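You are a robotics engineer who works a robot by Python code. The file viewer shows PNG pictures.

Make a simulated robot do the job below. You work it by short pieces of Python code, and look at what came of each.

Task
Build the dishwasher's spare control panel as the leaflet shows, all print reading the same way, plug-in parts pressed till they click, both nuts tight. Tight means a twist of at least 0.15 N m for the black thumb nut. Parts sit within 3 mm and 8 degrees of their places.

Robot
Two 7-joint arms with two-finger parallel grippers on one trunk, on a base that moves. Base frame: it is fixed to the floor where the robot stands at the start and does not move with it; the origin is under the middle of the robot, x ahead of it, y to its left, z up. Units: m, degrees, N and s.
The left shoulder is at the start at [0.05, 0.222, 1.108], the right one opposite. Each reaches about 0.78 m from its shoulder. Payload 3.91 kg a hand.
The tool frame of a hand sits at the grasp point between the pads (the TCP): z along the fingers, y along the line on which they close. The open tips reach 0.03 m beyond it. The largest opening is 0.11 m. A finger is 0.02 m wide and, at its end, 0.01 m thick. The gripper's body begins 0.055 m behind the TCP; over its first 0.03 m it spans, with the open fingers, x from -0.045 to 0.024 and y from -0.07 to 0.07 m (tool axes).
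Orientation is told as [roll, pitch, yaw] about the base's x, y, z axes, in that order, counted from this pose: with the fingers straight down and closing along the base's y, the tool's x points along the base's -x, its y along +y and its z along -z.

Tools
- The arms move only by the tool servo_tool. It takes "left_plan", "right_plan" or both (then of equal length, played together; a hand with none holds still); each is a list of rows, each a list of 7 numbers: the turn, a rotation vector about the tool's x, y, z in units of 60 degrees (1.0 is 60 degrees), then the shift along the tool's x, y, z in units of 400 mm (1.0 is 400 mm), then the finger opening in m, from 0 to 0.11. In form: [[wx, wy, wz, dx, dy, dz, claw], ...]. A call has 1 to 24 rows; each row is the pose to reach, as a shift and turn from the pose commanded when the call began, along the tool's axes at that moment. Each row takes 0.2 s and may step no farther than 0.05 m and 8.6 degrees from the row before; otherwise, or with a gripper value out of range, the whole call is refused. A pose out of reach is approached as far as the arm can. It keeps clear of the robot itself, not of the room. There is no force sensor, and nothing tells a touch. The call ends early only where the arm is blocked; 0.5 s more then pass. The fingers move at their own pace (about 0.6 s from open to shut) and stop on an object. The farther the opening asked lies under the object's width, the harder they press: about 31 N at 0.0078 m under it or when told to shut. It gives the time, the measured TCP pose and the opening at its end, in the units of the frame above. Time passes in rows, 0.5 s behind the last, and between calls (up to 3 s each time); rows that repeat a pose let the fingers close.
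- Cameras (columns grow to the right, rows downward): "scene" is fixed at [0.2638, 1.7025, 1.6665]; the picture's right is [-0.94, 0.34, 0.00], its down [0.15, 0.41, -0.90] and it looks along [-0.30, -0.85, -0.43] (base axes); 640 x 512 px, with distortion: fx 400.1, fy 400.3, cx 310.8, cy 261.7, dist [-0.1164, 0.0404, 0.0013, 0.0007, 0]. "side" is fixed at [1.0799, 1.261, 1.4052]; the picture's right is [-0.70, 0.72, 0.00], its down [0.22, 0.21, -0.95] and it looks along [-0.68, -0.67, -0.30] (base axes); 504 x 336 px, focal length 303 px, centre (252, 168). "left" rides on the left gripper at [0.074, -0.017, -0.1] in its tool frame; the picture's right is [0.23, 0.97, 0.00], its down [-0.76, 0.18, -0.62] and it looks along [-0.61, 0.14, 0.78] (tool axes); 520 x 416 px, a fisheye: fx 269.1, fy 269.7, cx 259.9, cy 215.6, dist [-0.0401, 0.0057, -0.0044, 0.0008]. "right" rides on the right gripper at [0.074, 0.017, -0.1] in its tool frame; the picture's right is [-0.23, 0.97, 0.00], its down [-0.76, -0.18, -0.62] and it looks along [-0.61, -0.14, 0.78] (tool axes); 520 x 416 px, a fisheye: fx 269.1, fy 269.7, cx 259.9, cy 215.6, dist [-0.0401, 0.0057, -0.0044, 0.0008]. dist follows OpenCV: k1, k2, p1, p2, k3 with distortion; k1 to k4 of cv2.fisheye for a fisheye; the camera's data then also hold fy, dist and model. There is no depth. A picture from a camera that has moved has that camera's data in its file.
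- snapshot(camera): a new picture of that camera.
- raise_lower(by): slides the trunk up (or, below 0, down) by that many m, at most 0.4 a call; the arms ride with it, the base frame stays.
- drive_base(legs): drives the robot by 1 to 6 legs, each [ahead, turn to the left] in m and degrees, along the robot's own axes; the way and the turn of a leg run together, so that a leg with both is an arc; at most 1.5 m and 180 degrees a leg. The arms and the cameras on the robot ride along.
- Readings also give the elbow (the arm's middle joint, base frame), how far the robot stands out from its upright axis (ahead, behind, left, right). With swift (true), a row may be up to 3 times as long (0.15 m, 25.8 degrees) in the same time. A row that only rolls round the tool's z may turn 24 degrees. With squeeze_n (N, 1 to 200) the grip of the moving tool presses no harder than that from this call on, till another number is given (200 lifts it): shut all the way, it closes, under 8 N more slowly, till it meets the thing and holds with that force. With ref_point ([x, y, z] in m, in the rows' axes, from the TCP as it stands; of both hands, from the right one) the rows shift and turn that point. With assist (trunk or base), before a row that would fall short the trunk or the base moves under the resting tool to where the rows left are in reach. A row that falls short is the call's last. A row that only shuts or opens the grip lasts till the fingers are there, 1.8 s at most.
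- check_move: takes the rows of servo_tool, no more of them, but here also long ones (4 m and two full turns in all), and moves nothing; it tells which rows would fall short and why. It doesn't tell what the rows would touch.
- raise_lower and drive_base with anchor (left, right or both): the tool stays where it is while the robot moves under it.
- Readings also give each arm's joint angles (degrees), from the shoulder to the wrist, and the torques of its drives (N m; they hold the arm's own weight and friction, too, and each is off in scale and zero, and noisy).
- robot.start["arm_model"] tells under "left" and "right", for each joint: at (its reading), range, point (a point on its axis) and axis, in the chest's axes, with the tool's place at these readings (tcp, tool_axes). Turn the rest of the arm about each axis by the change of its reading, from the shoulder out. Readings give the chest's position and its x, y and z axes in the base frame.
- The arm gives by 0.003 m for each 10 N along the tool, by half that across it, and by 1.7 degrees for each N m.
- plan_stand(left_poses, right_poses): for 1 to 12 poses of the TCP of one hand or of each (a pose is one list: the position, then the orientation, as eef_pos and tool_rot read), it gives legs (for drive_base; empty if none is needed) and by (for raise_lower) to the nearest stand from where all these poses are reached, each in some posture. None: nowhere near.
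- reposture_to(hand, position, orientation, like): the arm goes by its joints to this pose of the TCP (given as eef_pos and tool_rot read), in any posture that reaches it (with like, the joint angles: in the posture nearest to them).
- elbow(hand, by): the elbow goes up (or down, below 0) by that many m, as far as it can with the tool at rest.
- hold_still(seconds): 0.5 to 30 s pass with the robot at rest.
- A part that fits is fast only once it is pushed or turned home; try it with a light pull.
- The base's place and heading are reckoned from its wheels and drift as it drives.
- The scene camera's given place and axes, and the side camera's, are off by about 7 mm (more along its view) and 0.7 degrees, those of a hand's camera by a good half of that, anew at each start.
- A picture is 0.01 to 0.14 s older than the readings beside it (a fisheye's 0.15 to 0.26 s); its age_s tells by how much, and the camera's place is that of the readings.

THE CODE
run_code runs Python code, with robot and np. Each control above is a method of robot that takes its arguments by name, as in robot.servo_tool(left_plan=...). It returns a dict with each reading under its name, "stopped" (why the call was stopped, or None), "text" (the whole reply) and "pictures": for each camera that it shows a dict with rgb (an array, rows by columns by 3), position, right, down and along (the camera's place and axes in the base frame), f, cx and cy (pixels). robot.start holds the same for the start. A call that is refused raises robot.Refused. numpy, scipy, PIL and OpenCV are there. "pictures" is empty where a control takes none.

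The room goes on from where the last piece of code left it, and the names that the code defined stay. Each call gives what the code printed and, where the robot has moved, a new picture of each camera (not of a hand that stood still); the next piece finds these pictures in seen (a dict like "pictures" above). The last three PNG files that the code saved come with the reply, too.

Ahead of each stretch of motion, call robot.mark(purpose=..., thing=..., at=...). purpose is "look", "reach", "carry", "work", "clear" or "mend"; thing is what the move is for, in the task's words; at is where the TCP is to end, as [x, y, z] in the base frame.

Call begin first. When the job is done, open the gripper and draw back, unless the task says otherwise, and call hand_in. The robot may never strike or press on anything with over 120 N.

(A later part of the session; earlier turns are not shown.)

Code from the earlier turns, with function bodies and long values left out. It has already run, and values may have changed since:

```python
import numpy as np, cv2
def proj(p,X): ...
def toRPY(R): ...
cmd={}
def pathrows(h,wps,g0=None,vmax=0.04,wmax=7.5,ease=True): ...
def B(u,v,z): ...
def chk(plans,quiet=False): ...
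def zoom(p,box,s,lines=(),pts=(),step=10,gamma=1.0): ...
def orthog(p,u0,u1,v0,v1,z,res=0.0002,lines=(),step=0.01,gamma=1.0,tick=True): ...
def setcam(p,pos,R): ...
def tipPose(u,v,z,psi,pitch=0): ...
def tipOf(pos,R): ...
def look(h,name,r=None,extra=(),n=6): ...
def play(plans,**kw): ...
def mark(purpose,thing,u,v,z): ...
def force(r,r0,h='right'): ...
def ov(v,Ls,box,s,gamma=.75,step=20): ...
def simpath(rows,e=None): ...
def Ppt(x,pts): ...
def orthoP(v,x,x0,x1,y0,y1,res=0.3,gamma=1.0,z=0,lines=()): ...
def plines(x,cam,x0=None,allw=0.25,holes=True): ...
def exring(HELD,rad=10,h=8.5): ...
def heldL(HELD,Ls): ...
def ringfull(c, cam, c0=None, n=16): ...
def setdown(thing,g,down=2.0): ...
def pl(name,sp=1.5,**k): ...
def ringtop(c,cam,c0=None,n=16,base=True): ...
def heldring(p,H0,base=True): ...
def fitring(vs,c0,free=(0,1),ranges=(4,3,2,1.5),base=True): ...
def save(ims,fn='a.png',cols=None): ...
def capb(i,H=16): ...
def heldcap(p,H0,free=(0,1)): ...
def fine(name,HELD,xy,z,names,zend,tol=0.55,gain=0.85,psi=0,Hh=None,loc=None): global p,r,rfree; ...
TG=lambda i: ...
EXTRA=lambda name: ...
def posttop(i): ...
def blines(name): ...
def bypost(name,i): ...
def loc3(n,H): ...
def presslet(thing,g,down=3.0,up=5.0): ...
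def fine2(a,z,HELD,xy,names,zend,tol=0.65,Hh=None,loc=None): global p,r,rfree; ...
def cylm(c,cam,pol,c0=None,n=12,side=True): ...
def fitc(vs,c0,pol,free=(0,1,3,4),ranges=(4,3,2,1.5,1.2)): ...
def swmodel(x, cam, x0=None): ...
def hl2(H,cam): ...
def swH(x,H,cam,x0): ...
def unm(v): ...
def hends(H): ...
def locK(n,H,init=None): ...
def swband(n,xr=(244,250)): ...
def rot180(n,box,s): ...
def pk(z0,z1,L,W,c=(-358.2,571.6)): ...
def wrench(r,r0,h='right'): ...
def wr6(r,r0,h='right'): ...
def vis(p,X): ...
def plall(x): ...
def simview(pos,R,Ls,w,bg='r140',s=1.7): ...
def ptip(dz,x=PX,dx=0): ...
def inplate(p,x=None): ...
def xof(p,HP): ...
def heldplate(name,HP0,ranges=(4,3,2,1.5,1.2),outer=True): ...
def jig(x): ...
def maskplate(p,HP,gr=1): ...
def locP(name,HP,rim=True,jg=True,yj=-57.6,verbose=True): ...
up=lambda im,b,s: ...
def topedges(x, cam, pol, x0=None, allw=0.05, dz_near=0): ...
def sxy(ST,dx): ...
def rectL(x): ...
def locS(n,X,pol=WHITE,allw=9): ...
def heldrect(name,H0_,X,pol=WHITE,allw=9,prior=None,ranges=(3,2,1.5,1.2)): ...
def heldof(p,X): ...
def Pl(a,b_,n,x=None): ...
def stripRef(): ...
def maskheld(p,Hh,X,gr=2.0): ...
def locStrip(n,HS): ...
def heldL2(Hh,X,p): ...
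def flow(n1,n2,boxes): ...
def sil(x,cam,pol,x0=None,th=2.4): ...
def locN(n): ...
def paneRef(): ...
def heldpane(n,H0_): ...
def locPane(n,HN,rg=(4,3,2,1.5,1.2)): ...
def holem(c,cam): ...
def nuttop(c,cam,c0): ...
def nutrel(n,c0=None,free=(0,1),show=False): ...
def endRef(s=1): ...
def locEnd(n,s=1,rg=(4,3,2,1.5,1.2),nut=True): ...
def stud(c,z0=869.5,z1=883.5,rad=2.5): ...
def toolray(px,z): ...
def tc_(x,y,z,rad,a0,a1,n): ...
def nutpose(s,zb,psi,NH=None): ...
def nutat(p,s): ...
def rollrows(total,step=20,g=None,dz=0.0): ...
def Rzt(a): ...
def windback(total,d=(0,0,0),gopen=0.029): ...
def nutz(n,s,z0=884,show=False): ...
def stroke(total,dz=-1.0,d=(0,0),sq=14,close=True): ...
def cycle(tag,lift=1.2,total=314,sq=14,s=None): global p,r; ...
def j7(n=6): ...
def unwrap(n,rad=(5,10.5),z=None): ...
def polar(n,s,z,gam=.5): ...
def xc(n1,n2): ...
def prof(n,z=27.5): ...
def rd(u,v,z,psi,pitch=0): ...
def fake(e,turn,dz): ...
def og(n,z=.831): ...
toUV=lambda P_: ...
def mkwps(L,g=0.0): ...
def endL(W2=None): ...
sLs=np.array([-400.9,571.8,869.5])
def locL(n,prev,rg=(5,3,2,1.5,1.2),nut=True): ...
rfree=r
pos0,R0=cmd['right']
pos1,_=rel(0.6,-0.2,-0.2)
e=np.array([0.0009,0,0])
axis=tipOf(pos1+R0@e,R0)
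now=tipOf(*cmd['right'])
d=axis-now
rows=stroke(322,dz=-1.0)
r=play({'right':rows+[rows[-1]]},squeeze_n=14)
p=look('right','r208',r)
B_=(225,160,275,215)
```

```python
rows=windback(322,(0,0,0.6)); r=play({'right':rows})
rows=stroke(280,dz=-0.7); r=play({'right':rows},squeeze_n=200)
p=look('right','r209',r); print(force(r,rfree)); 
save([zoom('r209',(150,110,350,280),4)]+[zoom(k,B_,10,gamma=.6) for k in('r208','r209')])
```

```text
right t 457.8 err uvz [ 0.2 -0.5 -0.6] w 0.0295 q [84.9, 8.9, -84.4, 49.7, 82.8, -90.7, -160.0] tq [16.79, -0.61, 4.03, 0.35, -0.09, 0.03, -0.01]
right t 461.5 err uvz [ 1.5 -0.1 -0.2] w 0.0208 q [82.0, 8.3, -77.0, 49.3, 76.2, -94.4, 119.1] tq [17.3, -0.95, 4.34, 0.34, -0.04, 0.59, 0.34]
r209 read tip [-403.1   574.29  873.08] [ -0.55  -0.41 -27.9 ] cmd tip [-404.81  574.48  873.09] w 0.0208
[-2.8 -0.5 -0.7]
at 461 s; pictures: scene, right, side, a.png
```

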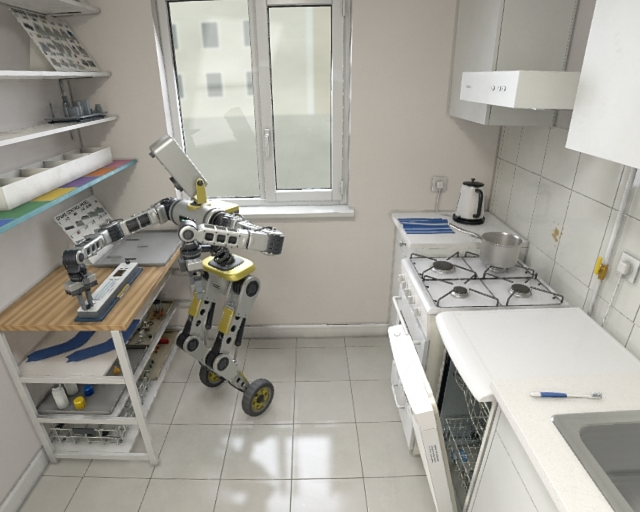

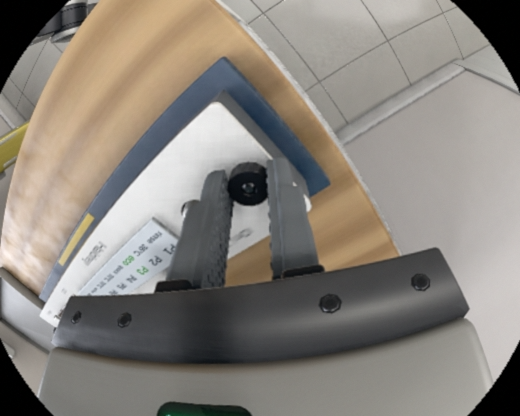

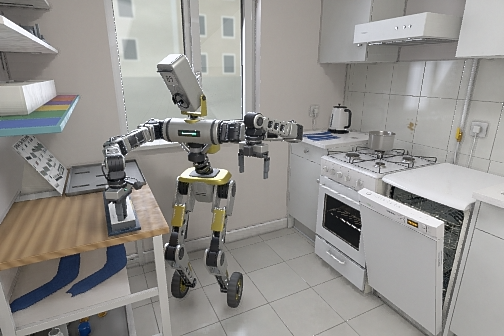

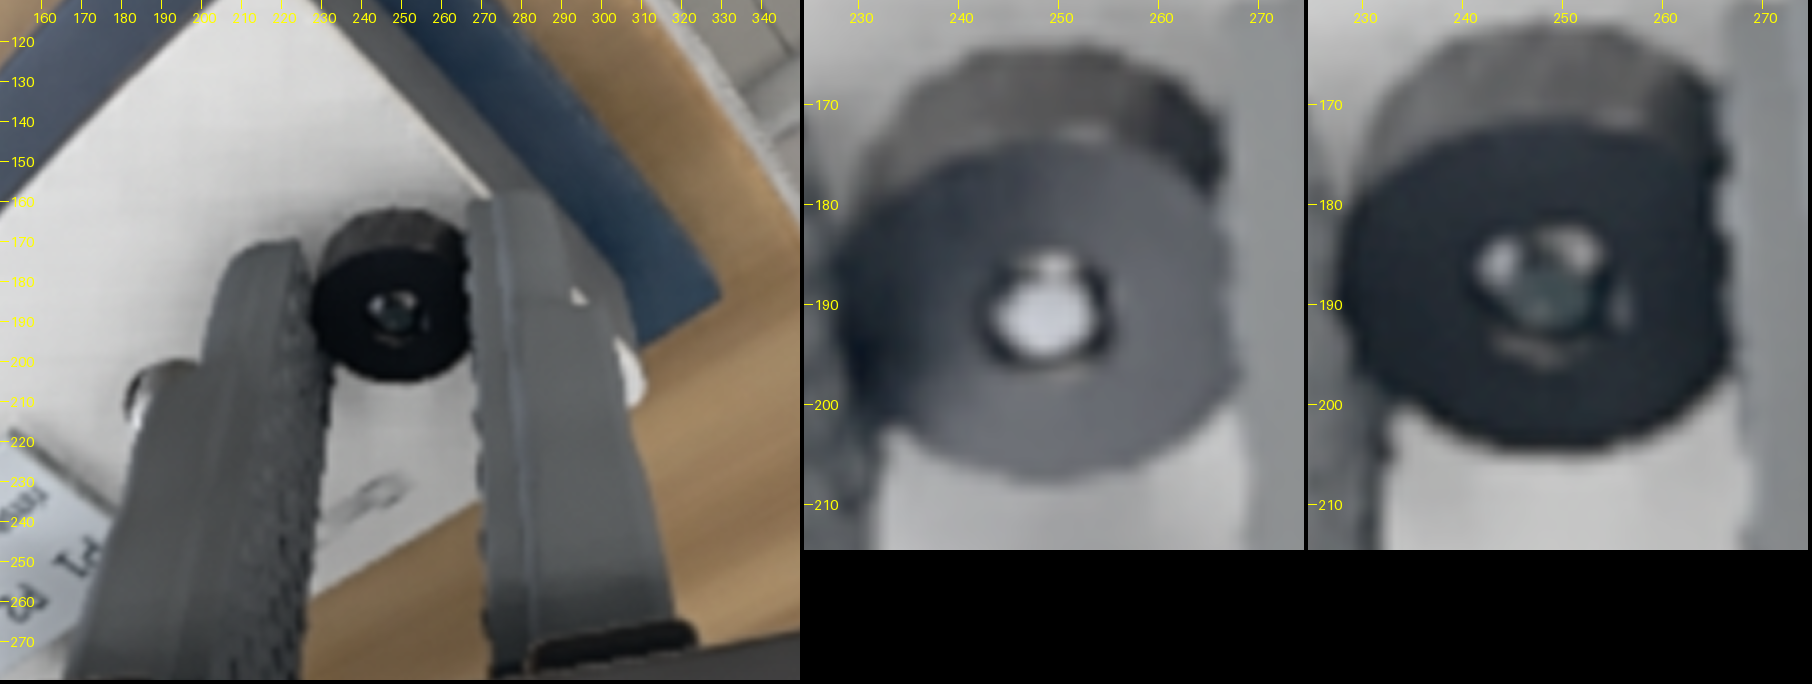

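```python
pos,R=cmd['right']
r=play({'right':[(pos,R@Rzt(5),0.0)]})
p=look('right','r210',r); print(force(r,rfree))
```

```text
right t 462.0 err uvz [ 1.3 -0.5 -0.2] w 0.021 q [81.8, 8.4, -76.5, 49.6, 75.7, -94.5, 124.0] tq [17.82, -1.09, 3.91, 0.34, -0.1, 0.59, 0.27]
r210 read tip [-403.85  574.11  872.93] [ -0.45  -0.26 -32.52] cmd tip [-404.81  574.48  873.09] w 0.021
[-2.8 -0.3 -0.2]
at 462 s; pictures: scene, right, side
```

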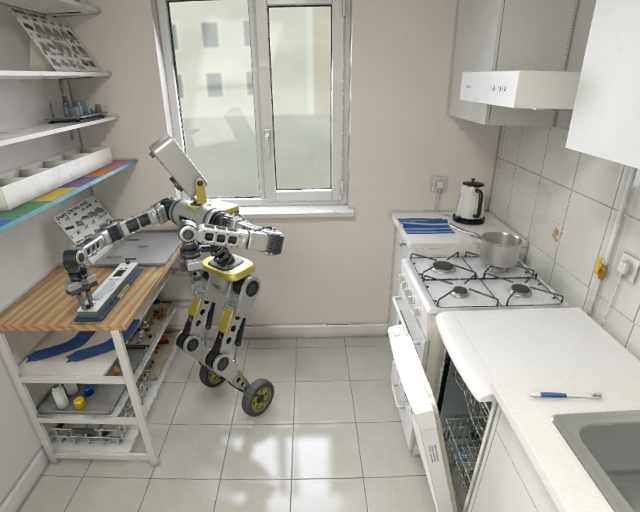

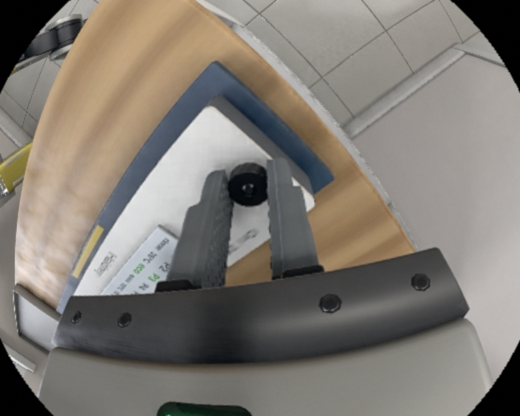

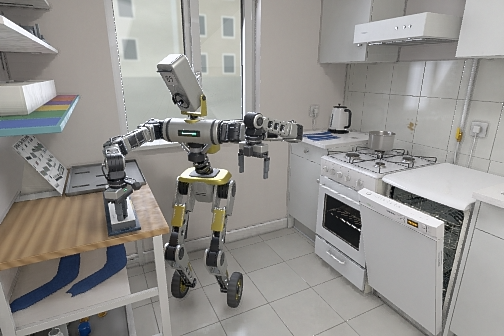

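```python
t0=tipOf(*cmd['right']); print(t0,toRPY(cmd['right'][1])+[0,0,20])
pos,R=cmd['right']
wps=[(*tipPose(t0[0],t0[1],895,-33),0.045),(*tipPose(t0[0]+15,t0[1]-3,935,-28),0.07),(*tipPose(-300,560,975,-12),0.1),(*tipPose(-215,555,990,0),0.11)]
rowsC=[(pos,R,0.034)]+pathrows('right',wps,g0=0.034,vmax=0.035)
print(len(rowsC),chk({'right':rowsC}))
for (q,err,el,wr),rw in zip(simpath(rowsC),rowsC):
    print(tipOf(*rw[:2]).round(0),round(rw[2],3),q.round(0),np.round(err,4),el.round(0),wr.round(0))
cam=dict(p); setcam(cam,*rowsC[-1][:2]); print(proj(cam,np.array([B(u/1e3,v/1e3,.8695) for u,v in((-416,528),(-416,612),(26,545),(26,628))])).round(0))
```

```text
[-404.8115  574.4776  873.0852] [ -0.2378  -0.273  -33.006 ]
10 True
[-405.  574.  873.] 0.034 [ 82.   8. -76.  49.  76. -94. 124.] 0.0002 [-118.  560. 1076.] [-406.  574. 1091.]
[-405.  574.  889.] 0.042 [ 83.   8. -76.  50.  76. -96. 124.] 0.0003 [-118.  562. 1084.] [-405.  574. 1107.]
[-396.  573.  918.] 0.06 [ 85.  11. -75.  54.  78. -99. 124.] 0.0012 [-110.  571. 1096.] [-396.  573. 1136.]
[-378.  570.  940.] 0.074 [  87.   15.  -74.   62.   80. -102.  123.] 0.0019 [ -95.  586. 1102.] [-378.  570. 1158.]
[-349.  566.  953.] 0.084 [  86.   20.  -73.   72.   82. -104.  122.] 0.0022 [ -71.  604. 1102.] [-349.  566. 1171.]
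[-321.  563.  966.] 0.093 [  87.   25.  -71.   81.   84. -107.  121.] 0.0017 [ -49.  618. 1104.] [-321.  563. 1184.]
[-292.  560.  976.] 0.101 [  87.   30.  -70.   89.   86. -108.  120.] 0.0014 [ -27.  630. 1105.] [-292.  560. 1194.]
[-261.  558.  982.] 0.105 [  86.   35.  -68.   96.   89. -110.  118.] 0.0013 [  -2.  640. 1104.] [-261.  558. 1200.]
[-230.  556.  987.] 0.108 [  86.   40.  -67.  103.   91. -111.  116.] 0.0012 [  24.  648. 1104.] [-230.  556. 1205.]
[-215.  555.  990.] 0.11 [  85.   43.  -66.  107.   93. -111.  115.] 0.0006 [  36.  651. 1104.] [-215.  555. 1208.]
[[440.  69.]
 [438. 140.]
 [ 65. 168.]
 [ 94. 218.]]
at 462 s; pictures: scene, side
```

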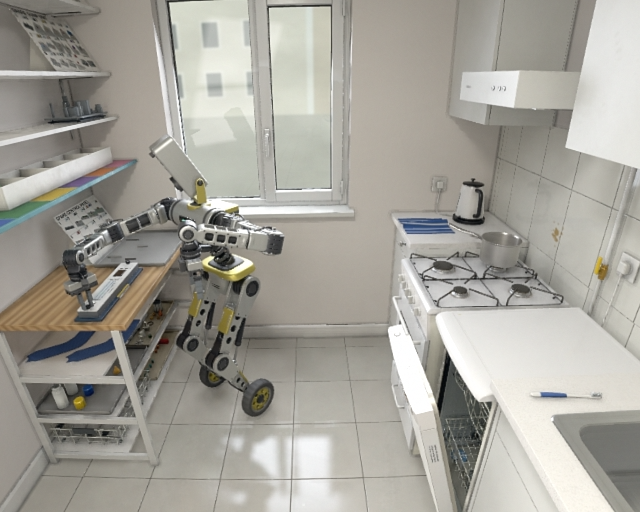

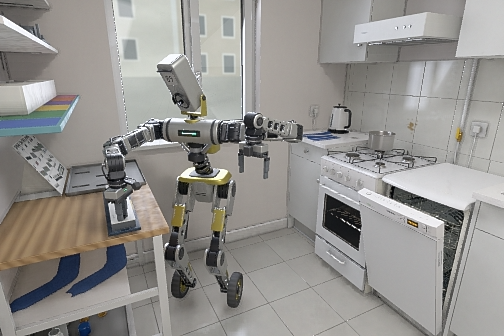

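```python
wps=[(*tipPose(t0[0],t0[1],895,-33),0.04),(*tipPose(t0[0]+15,t0[1],935,-28),0.07),(*tipPose(-300,572,978,-12),0.1),(*tipPose(-210,572,1000,0),0.11)]
rowsC=[(pos,R,0.031)]+pathrows('right',wps,g0=0.031,vmax=0.035)
assert chk({'right':rowsC})
mark('clear','black thumb nut',-210,572,1000)
r=play({'right':rowsC})
p=look('right','r211',r)
save([zoom('r211',(0,0,520,416),2,step=50)],'b.png')
save([orthog('r211',-0.46,-0.18,0.50,0.66,0.8695,res=0.00016,step=0.02),orthog('r211',-0.21,0.07,0.50,0.66,0.8695,res=0.00016,step=0.02)],cols=1)
```

```text
right t 464.9 err uvz [-0.6 -0.4 -1.7] w 0.1086 q [96.6, 47.1, -79.4, 105.3, 98.6, -103.8, 111.3] tq [12.73, -0.95, 4.92, -1.6, 0.05, -0.05, 0.0]
r211 read tip [-209.73  571.2   998.44] [-0.18 -0.07  0.1 ] cmd tip [-210.  572. 1000.] w 0.1086
at 465 s; pictures: scene, right, side, b.png, a.png
```

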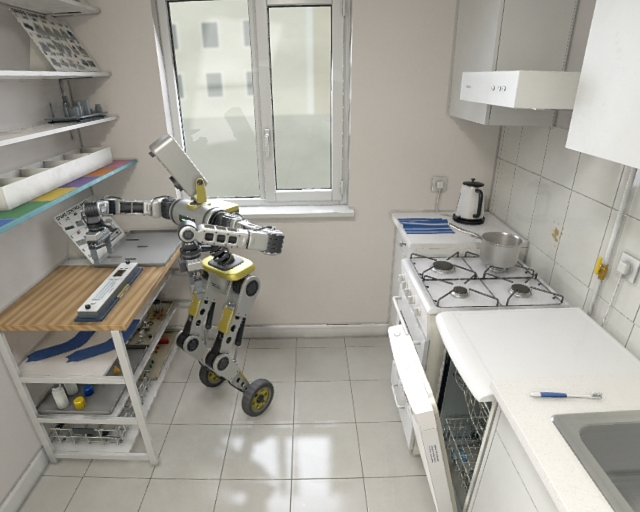

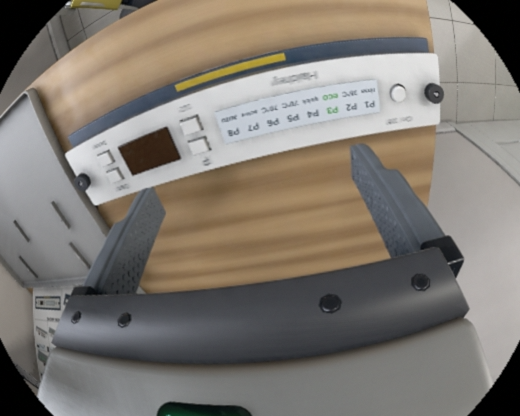

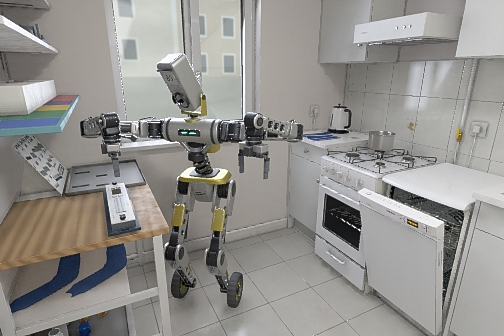

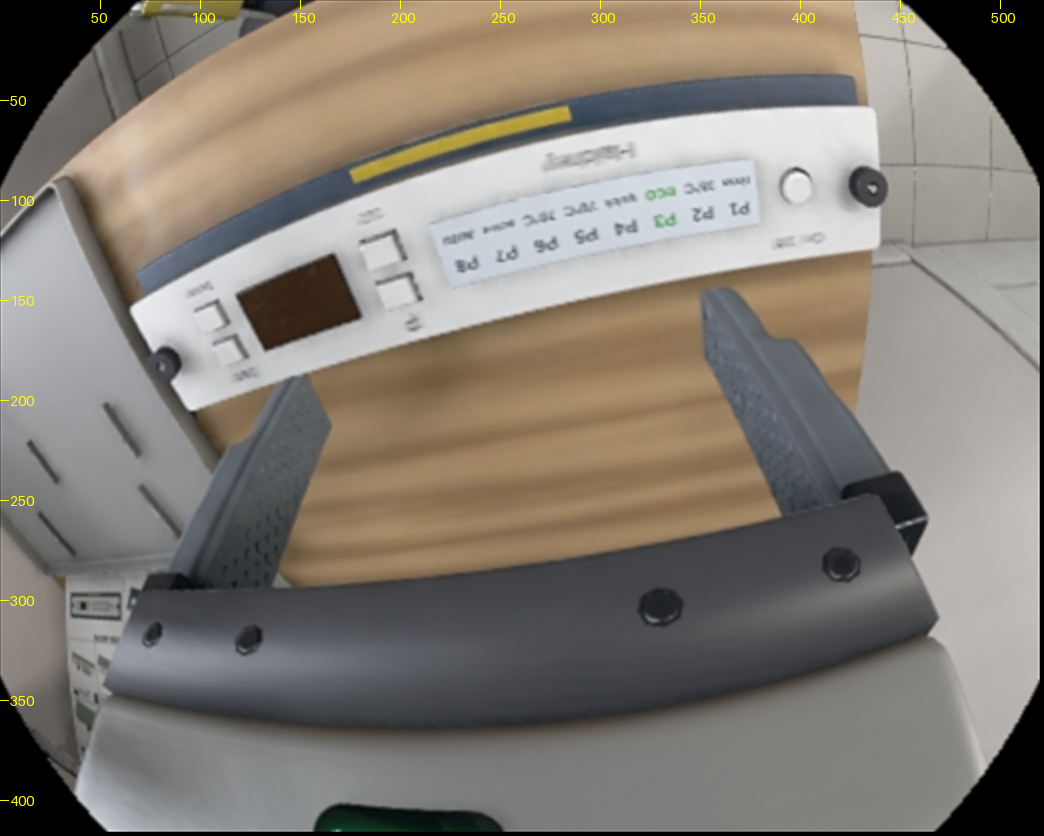

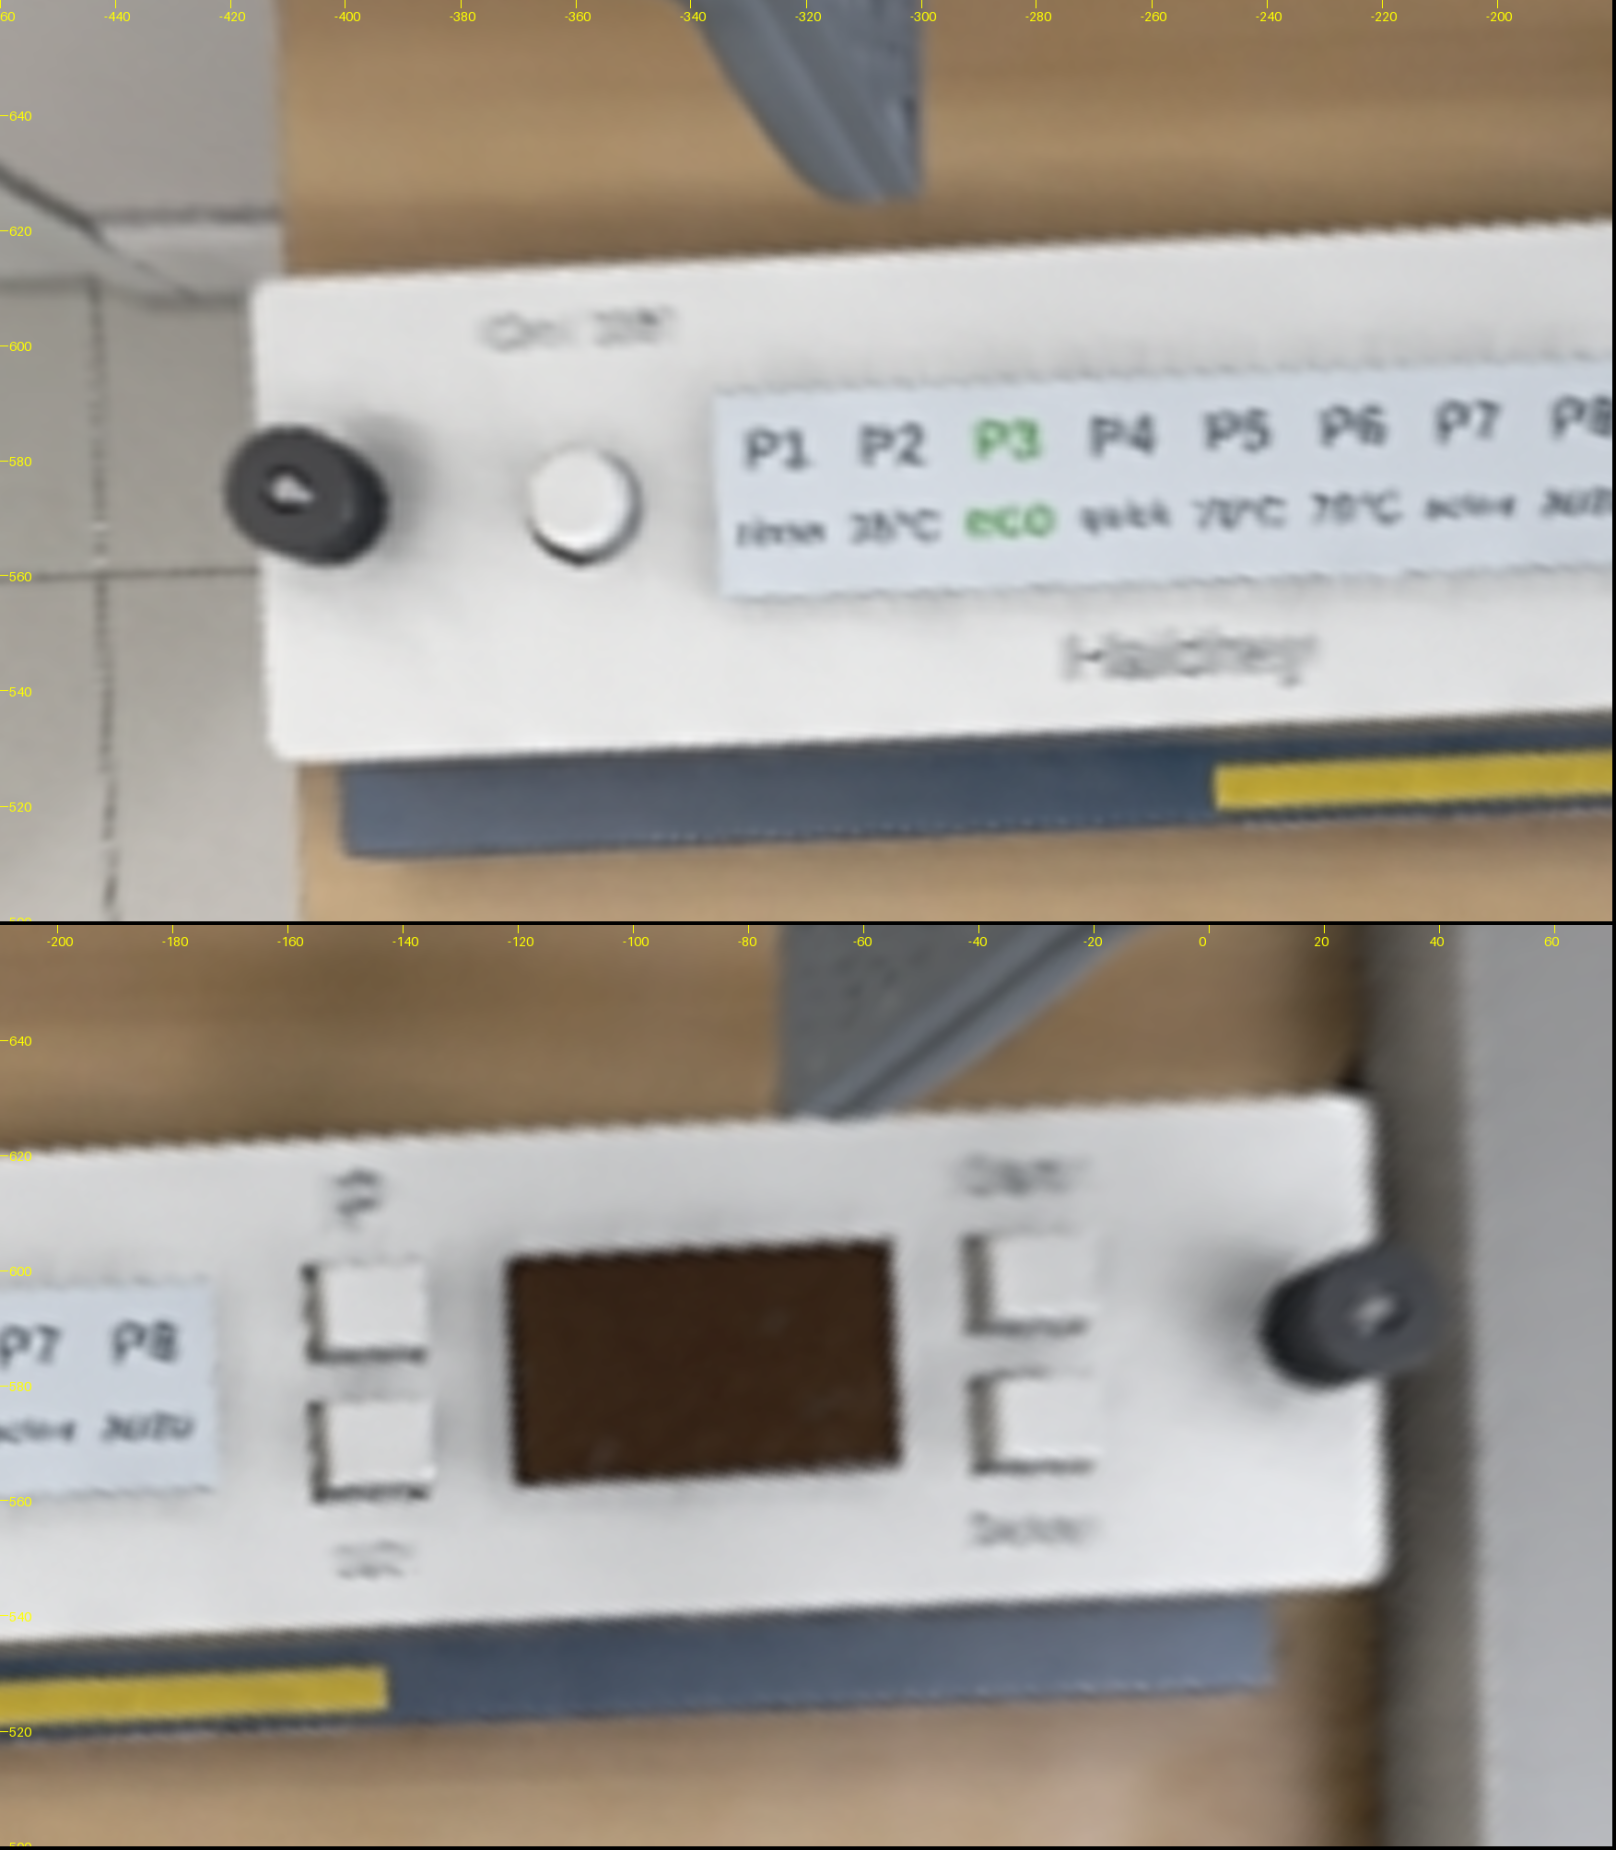

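```python
s0=robot.start['pictures']; ims=[]
for cam_,box,sc in(('scene',(0,140,300,470),2.8),('side',(0,60,250,336),3.35)):
    for src in(s0[cam_],seen[cam_]):
        ims.append(zoom({'rgb':src['rgb']},box,sc,step=1000))
save(ims,cols=2)
```

```text
at 465 s; pictures: a.png
```

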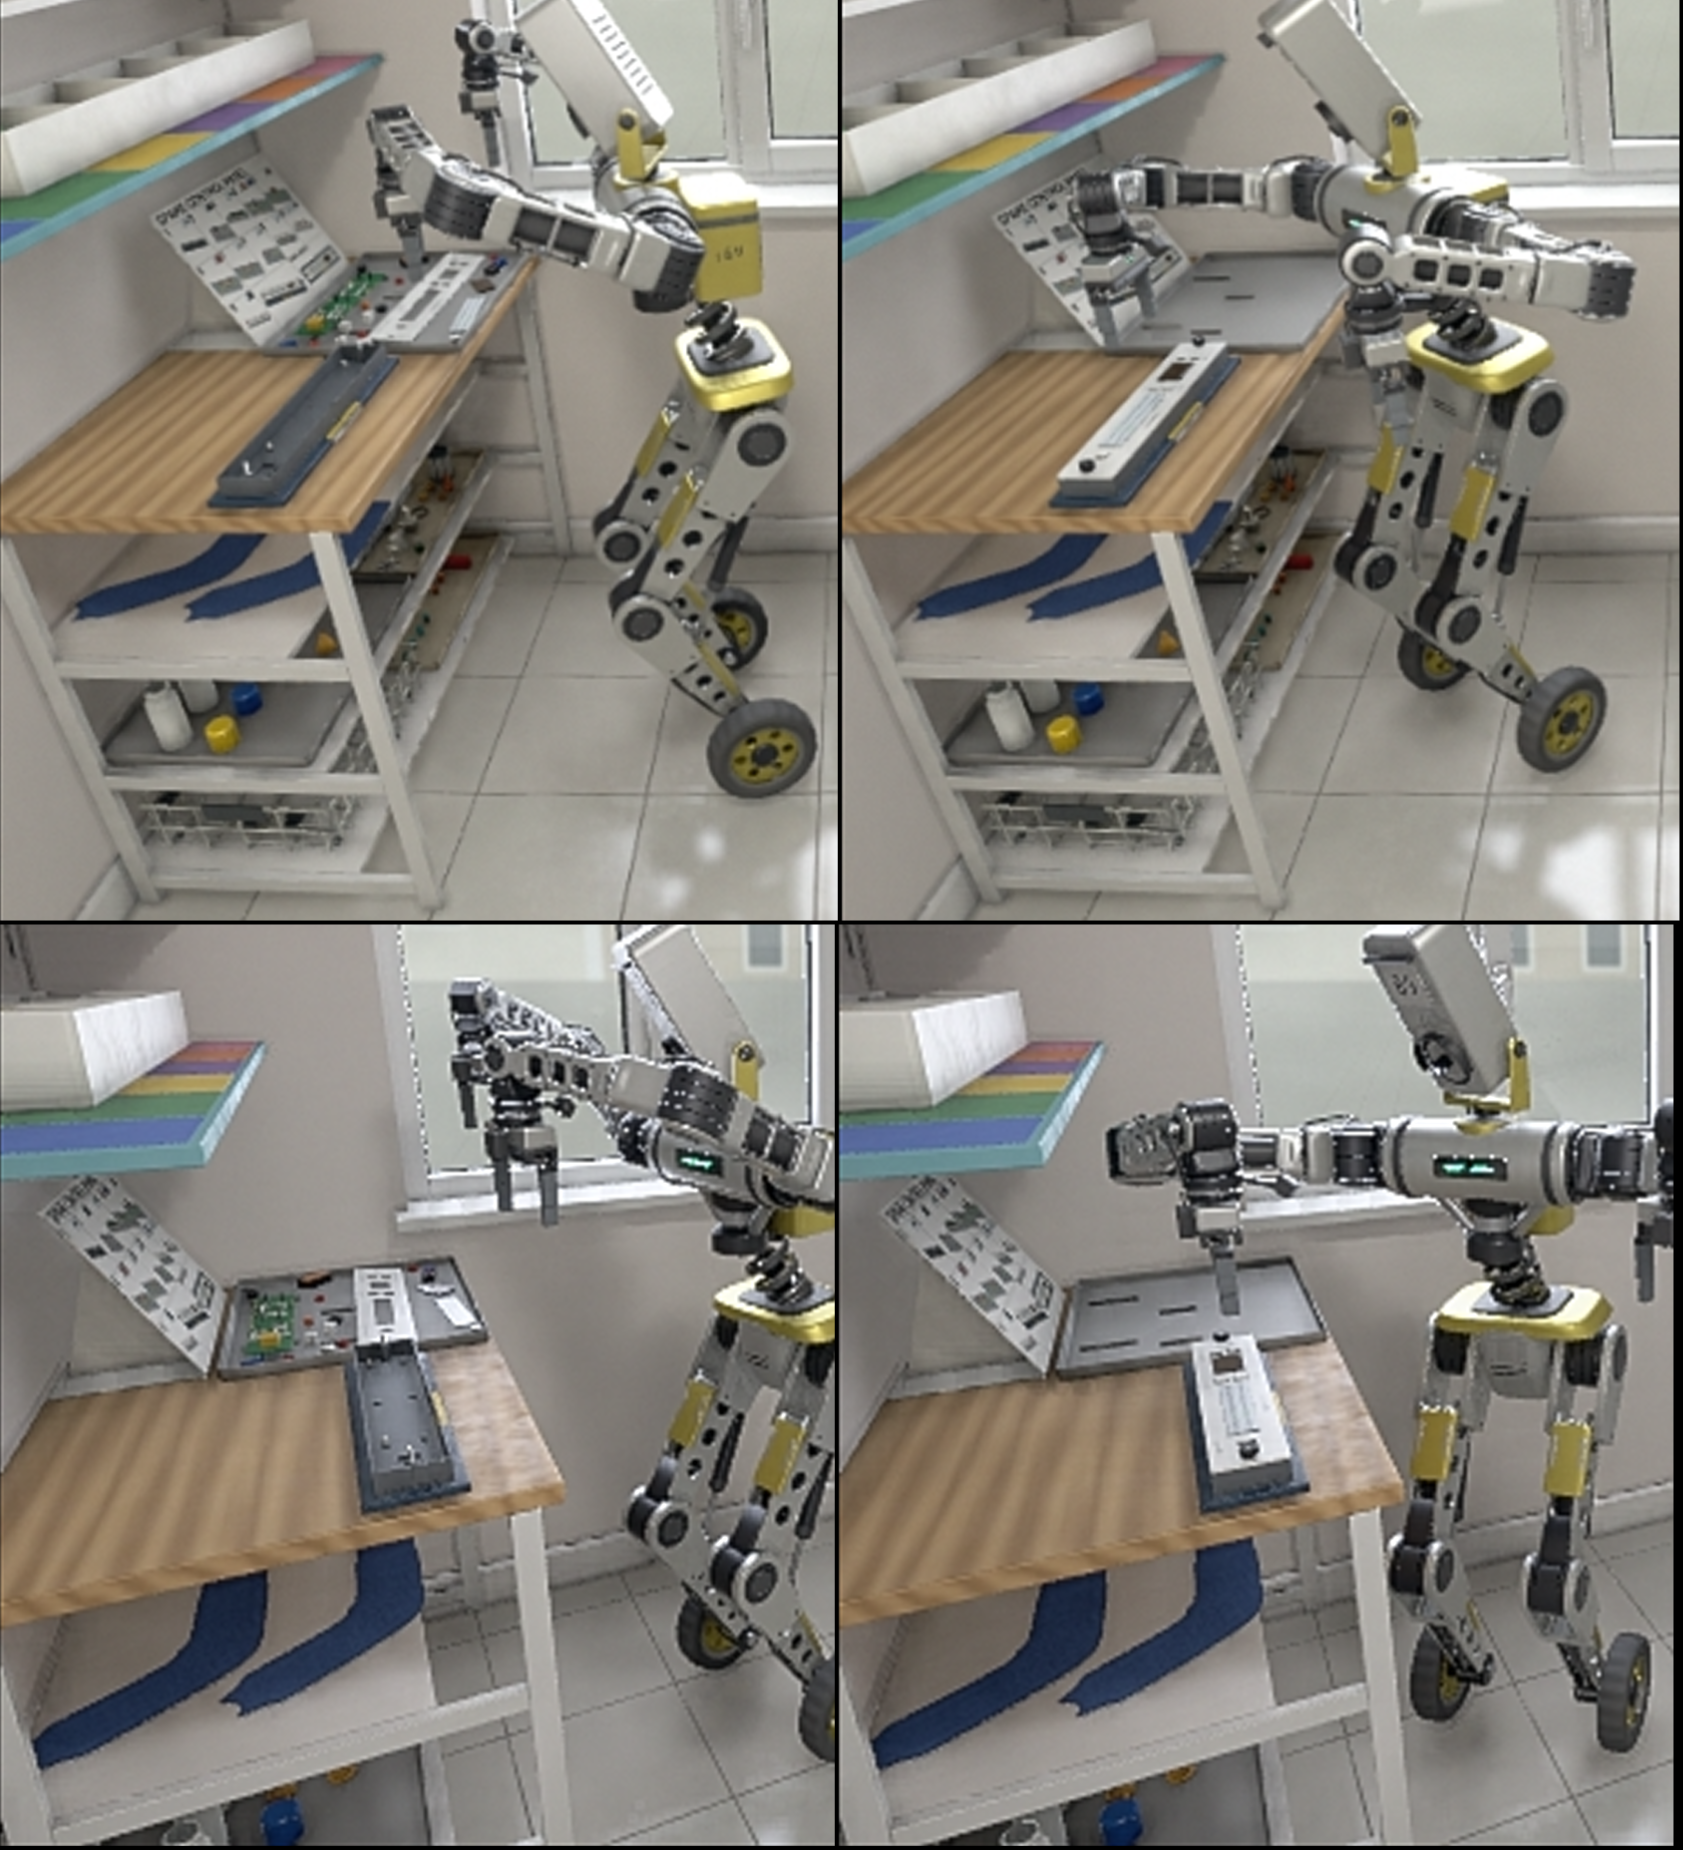

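Request:
hand_in()

```text
Handed in.
```

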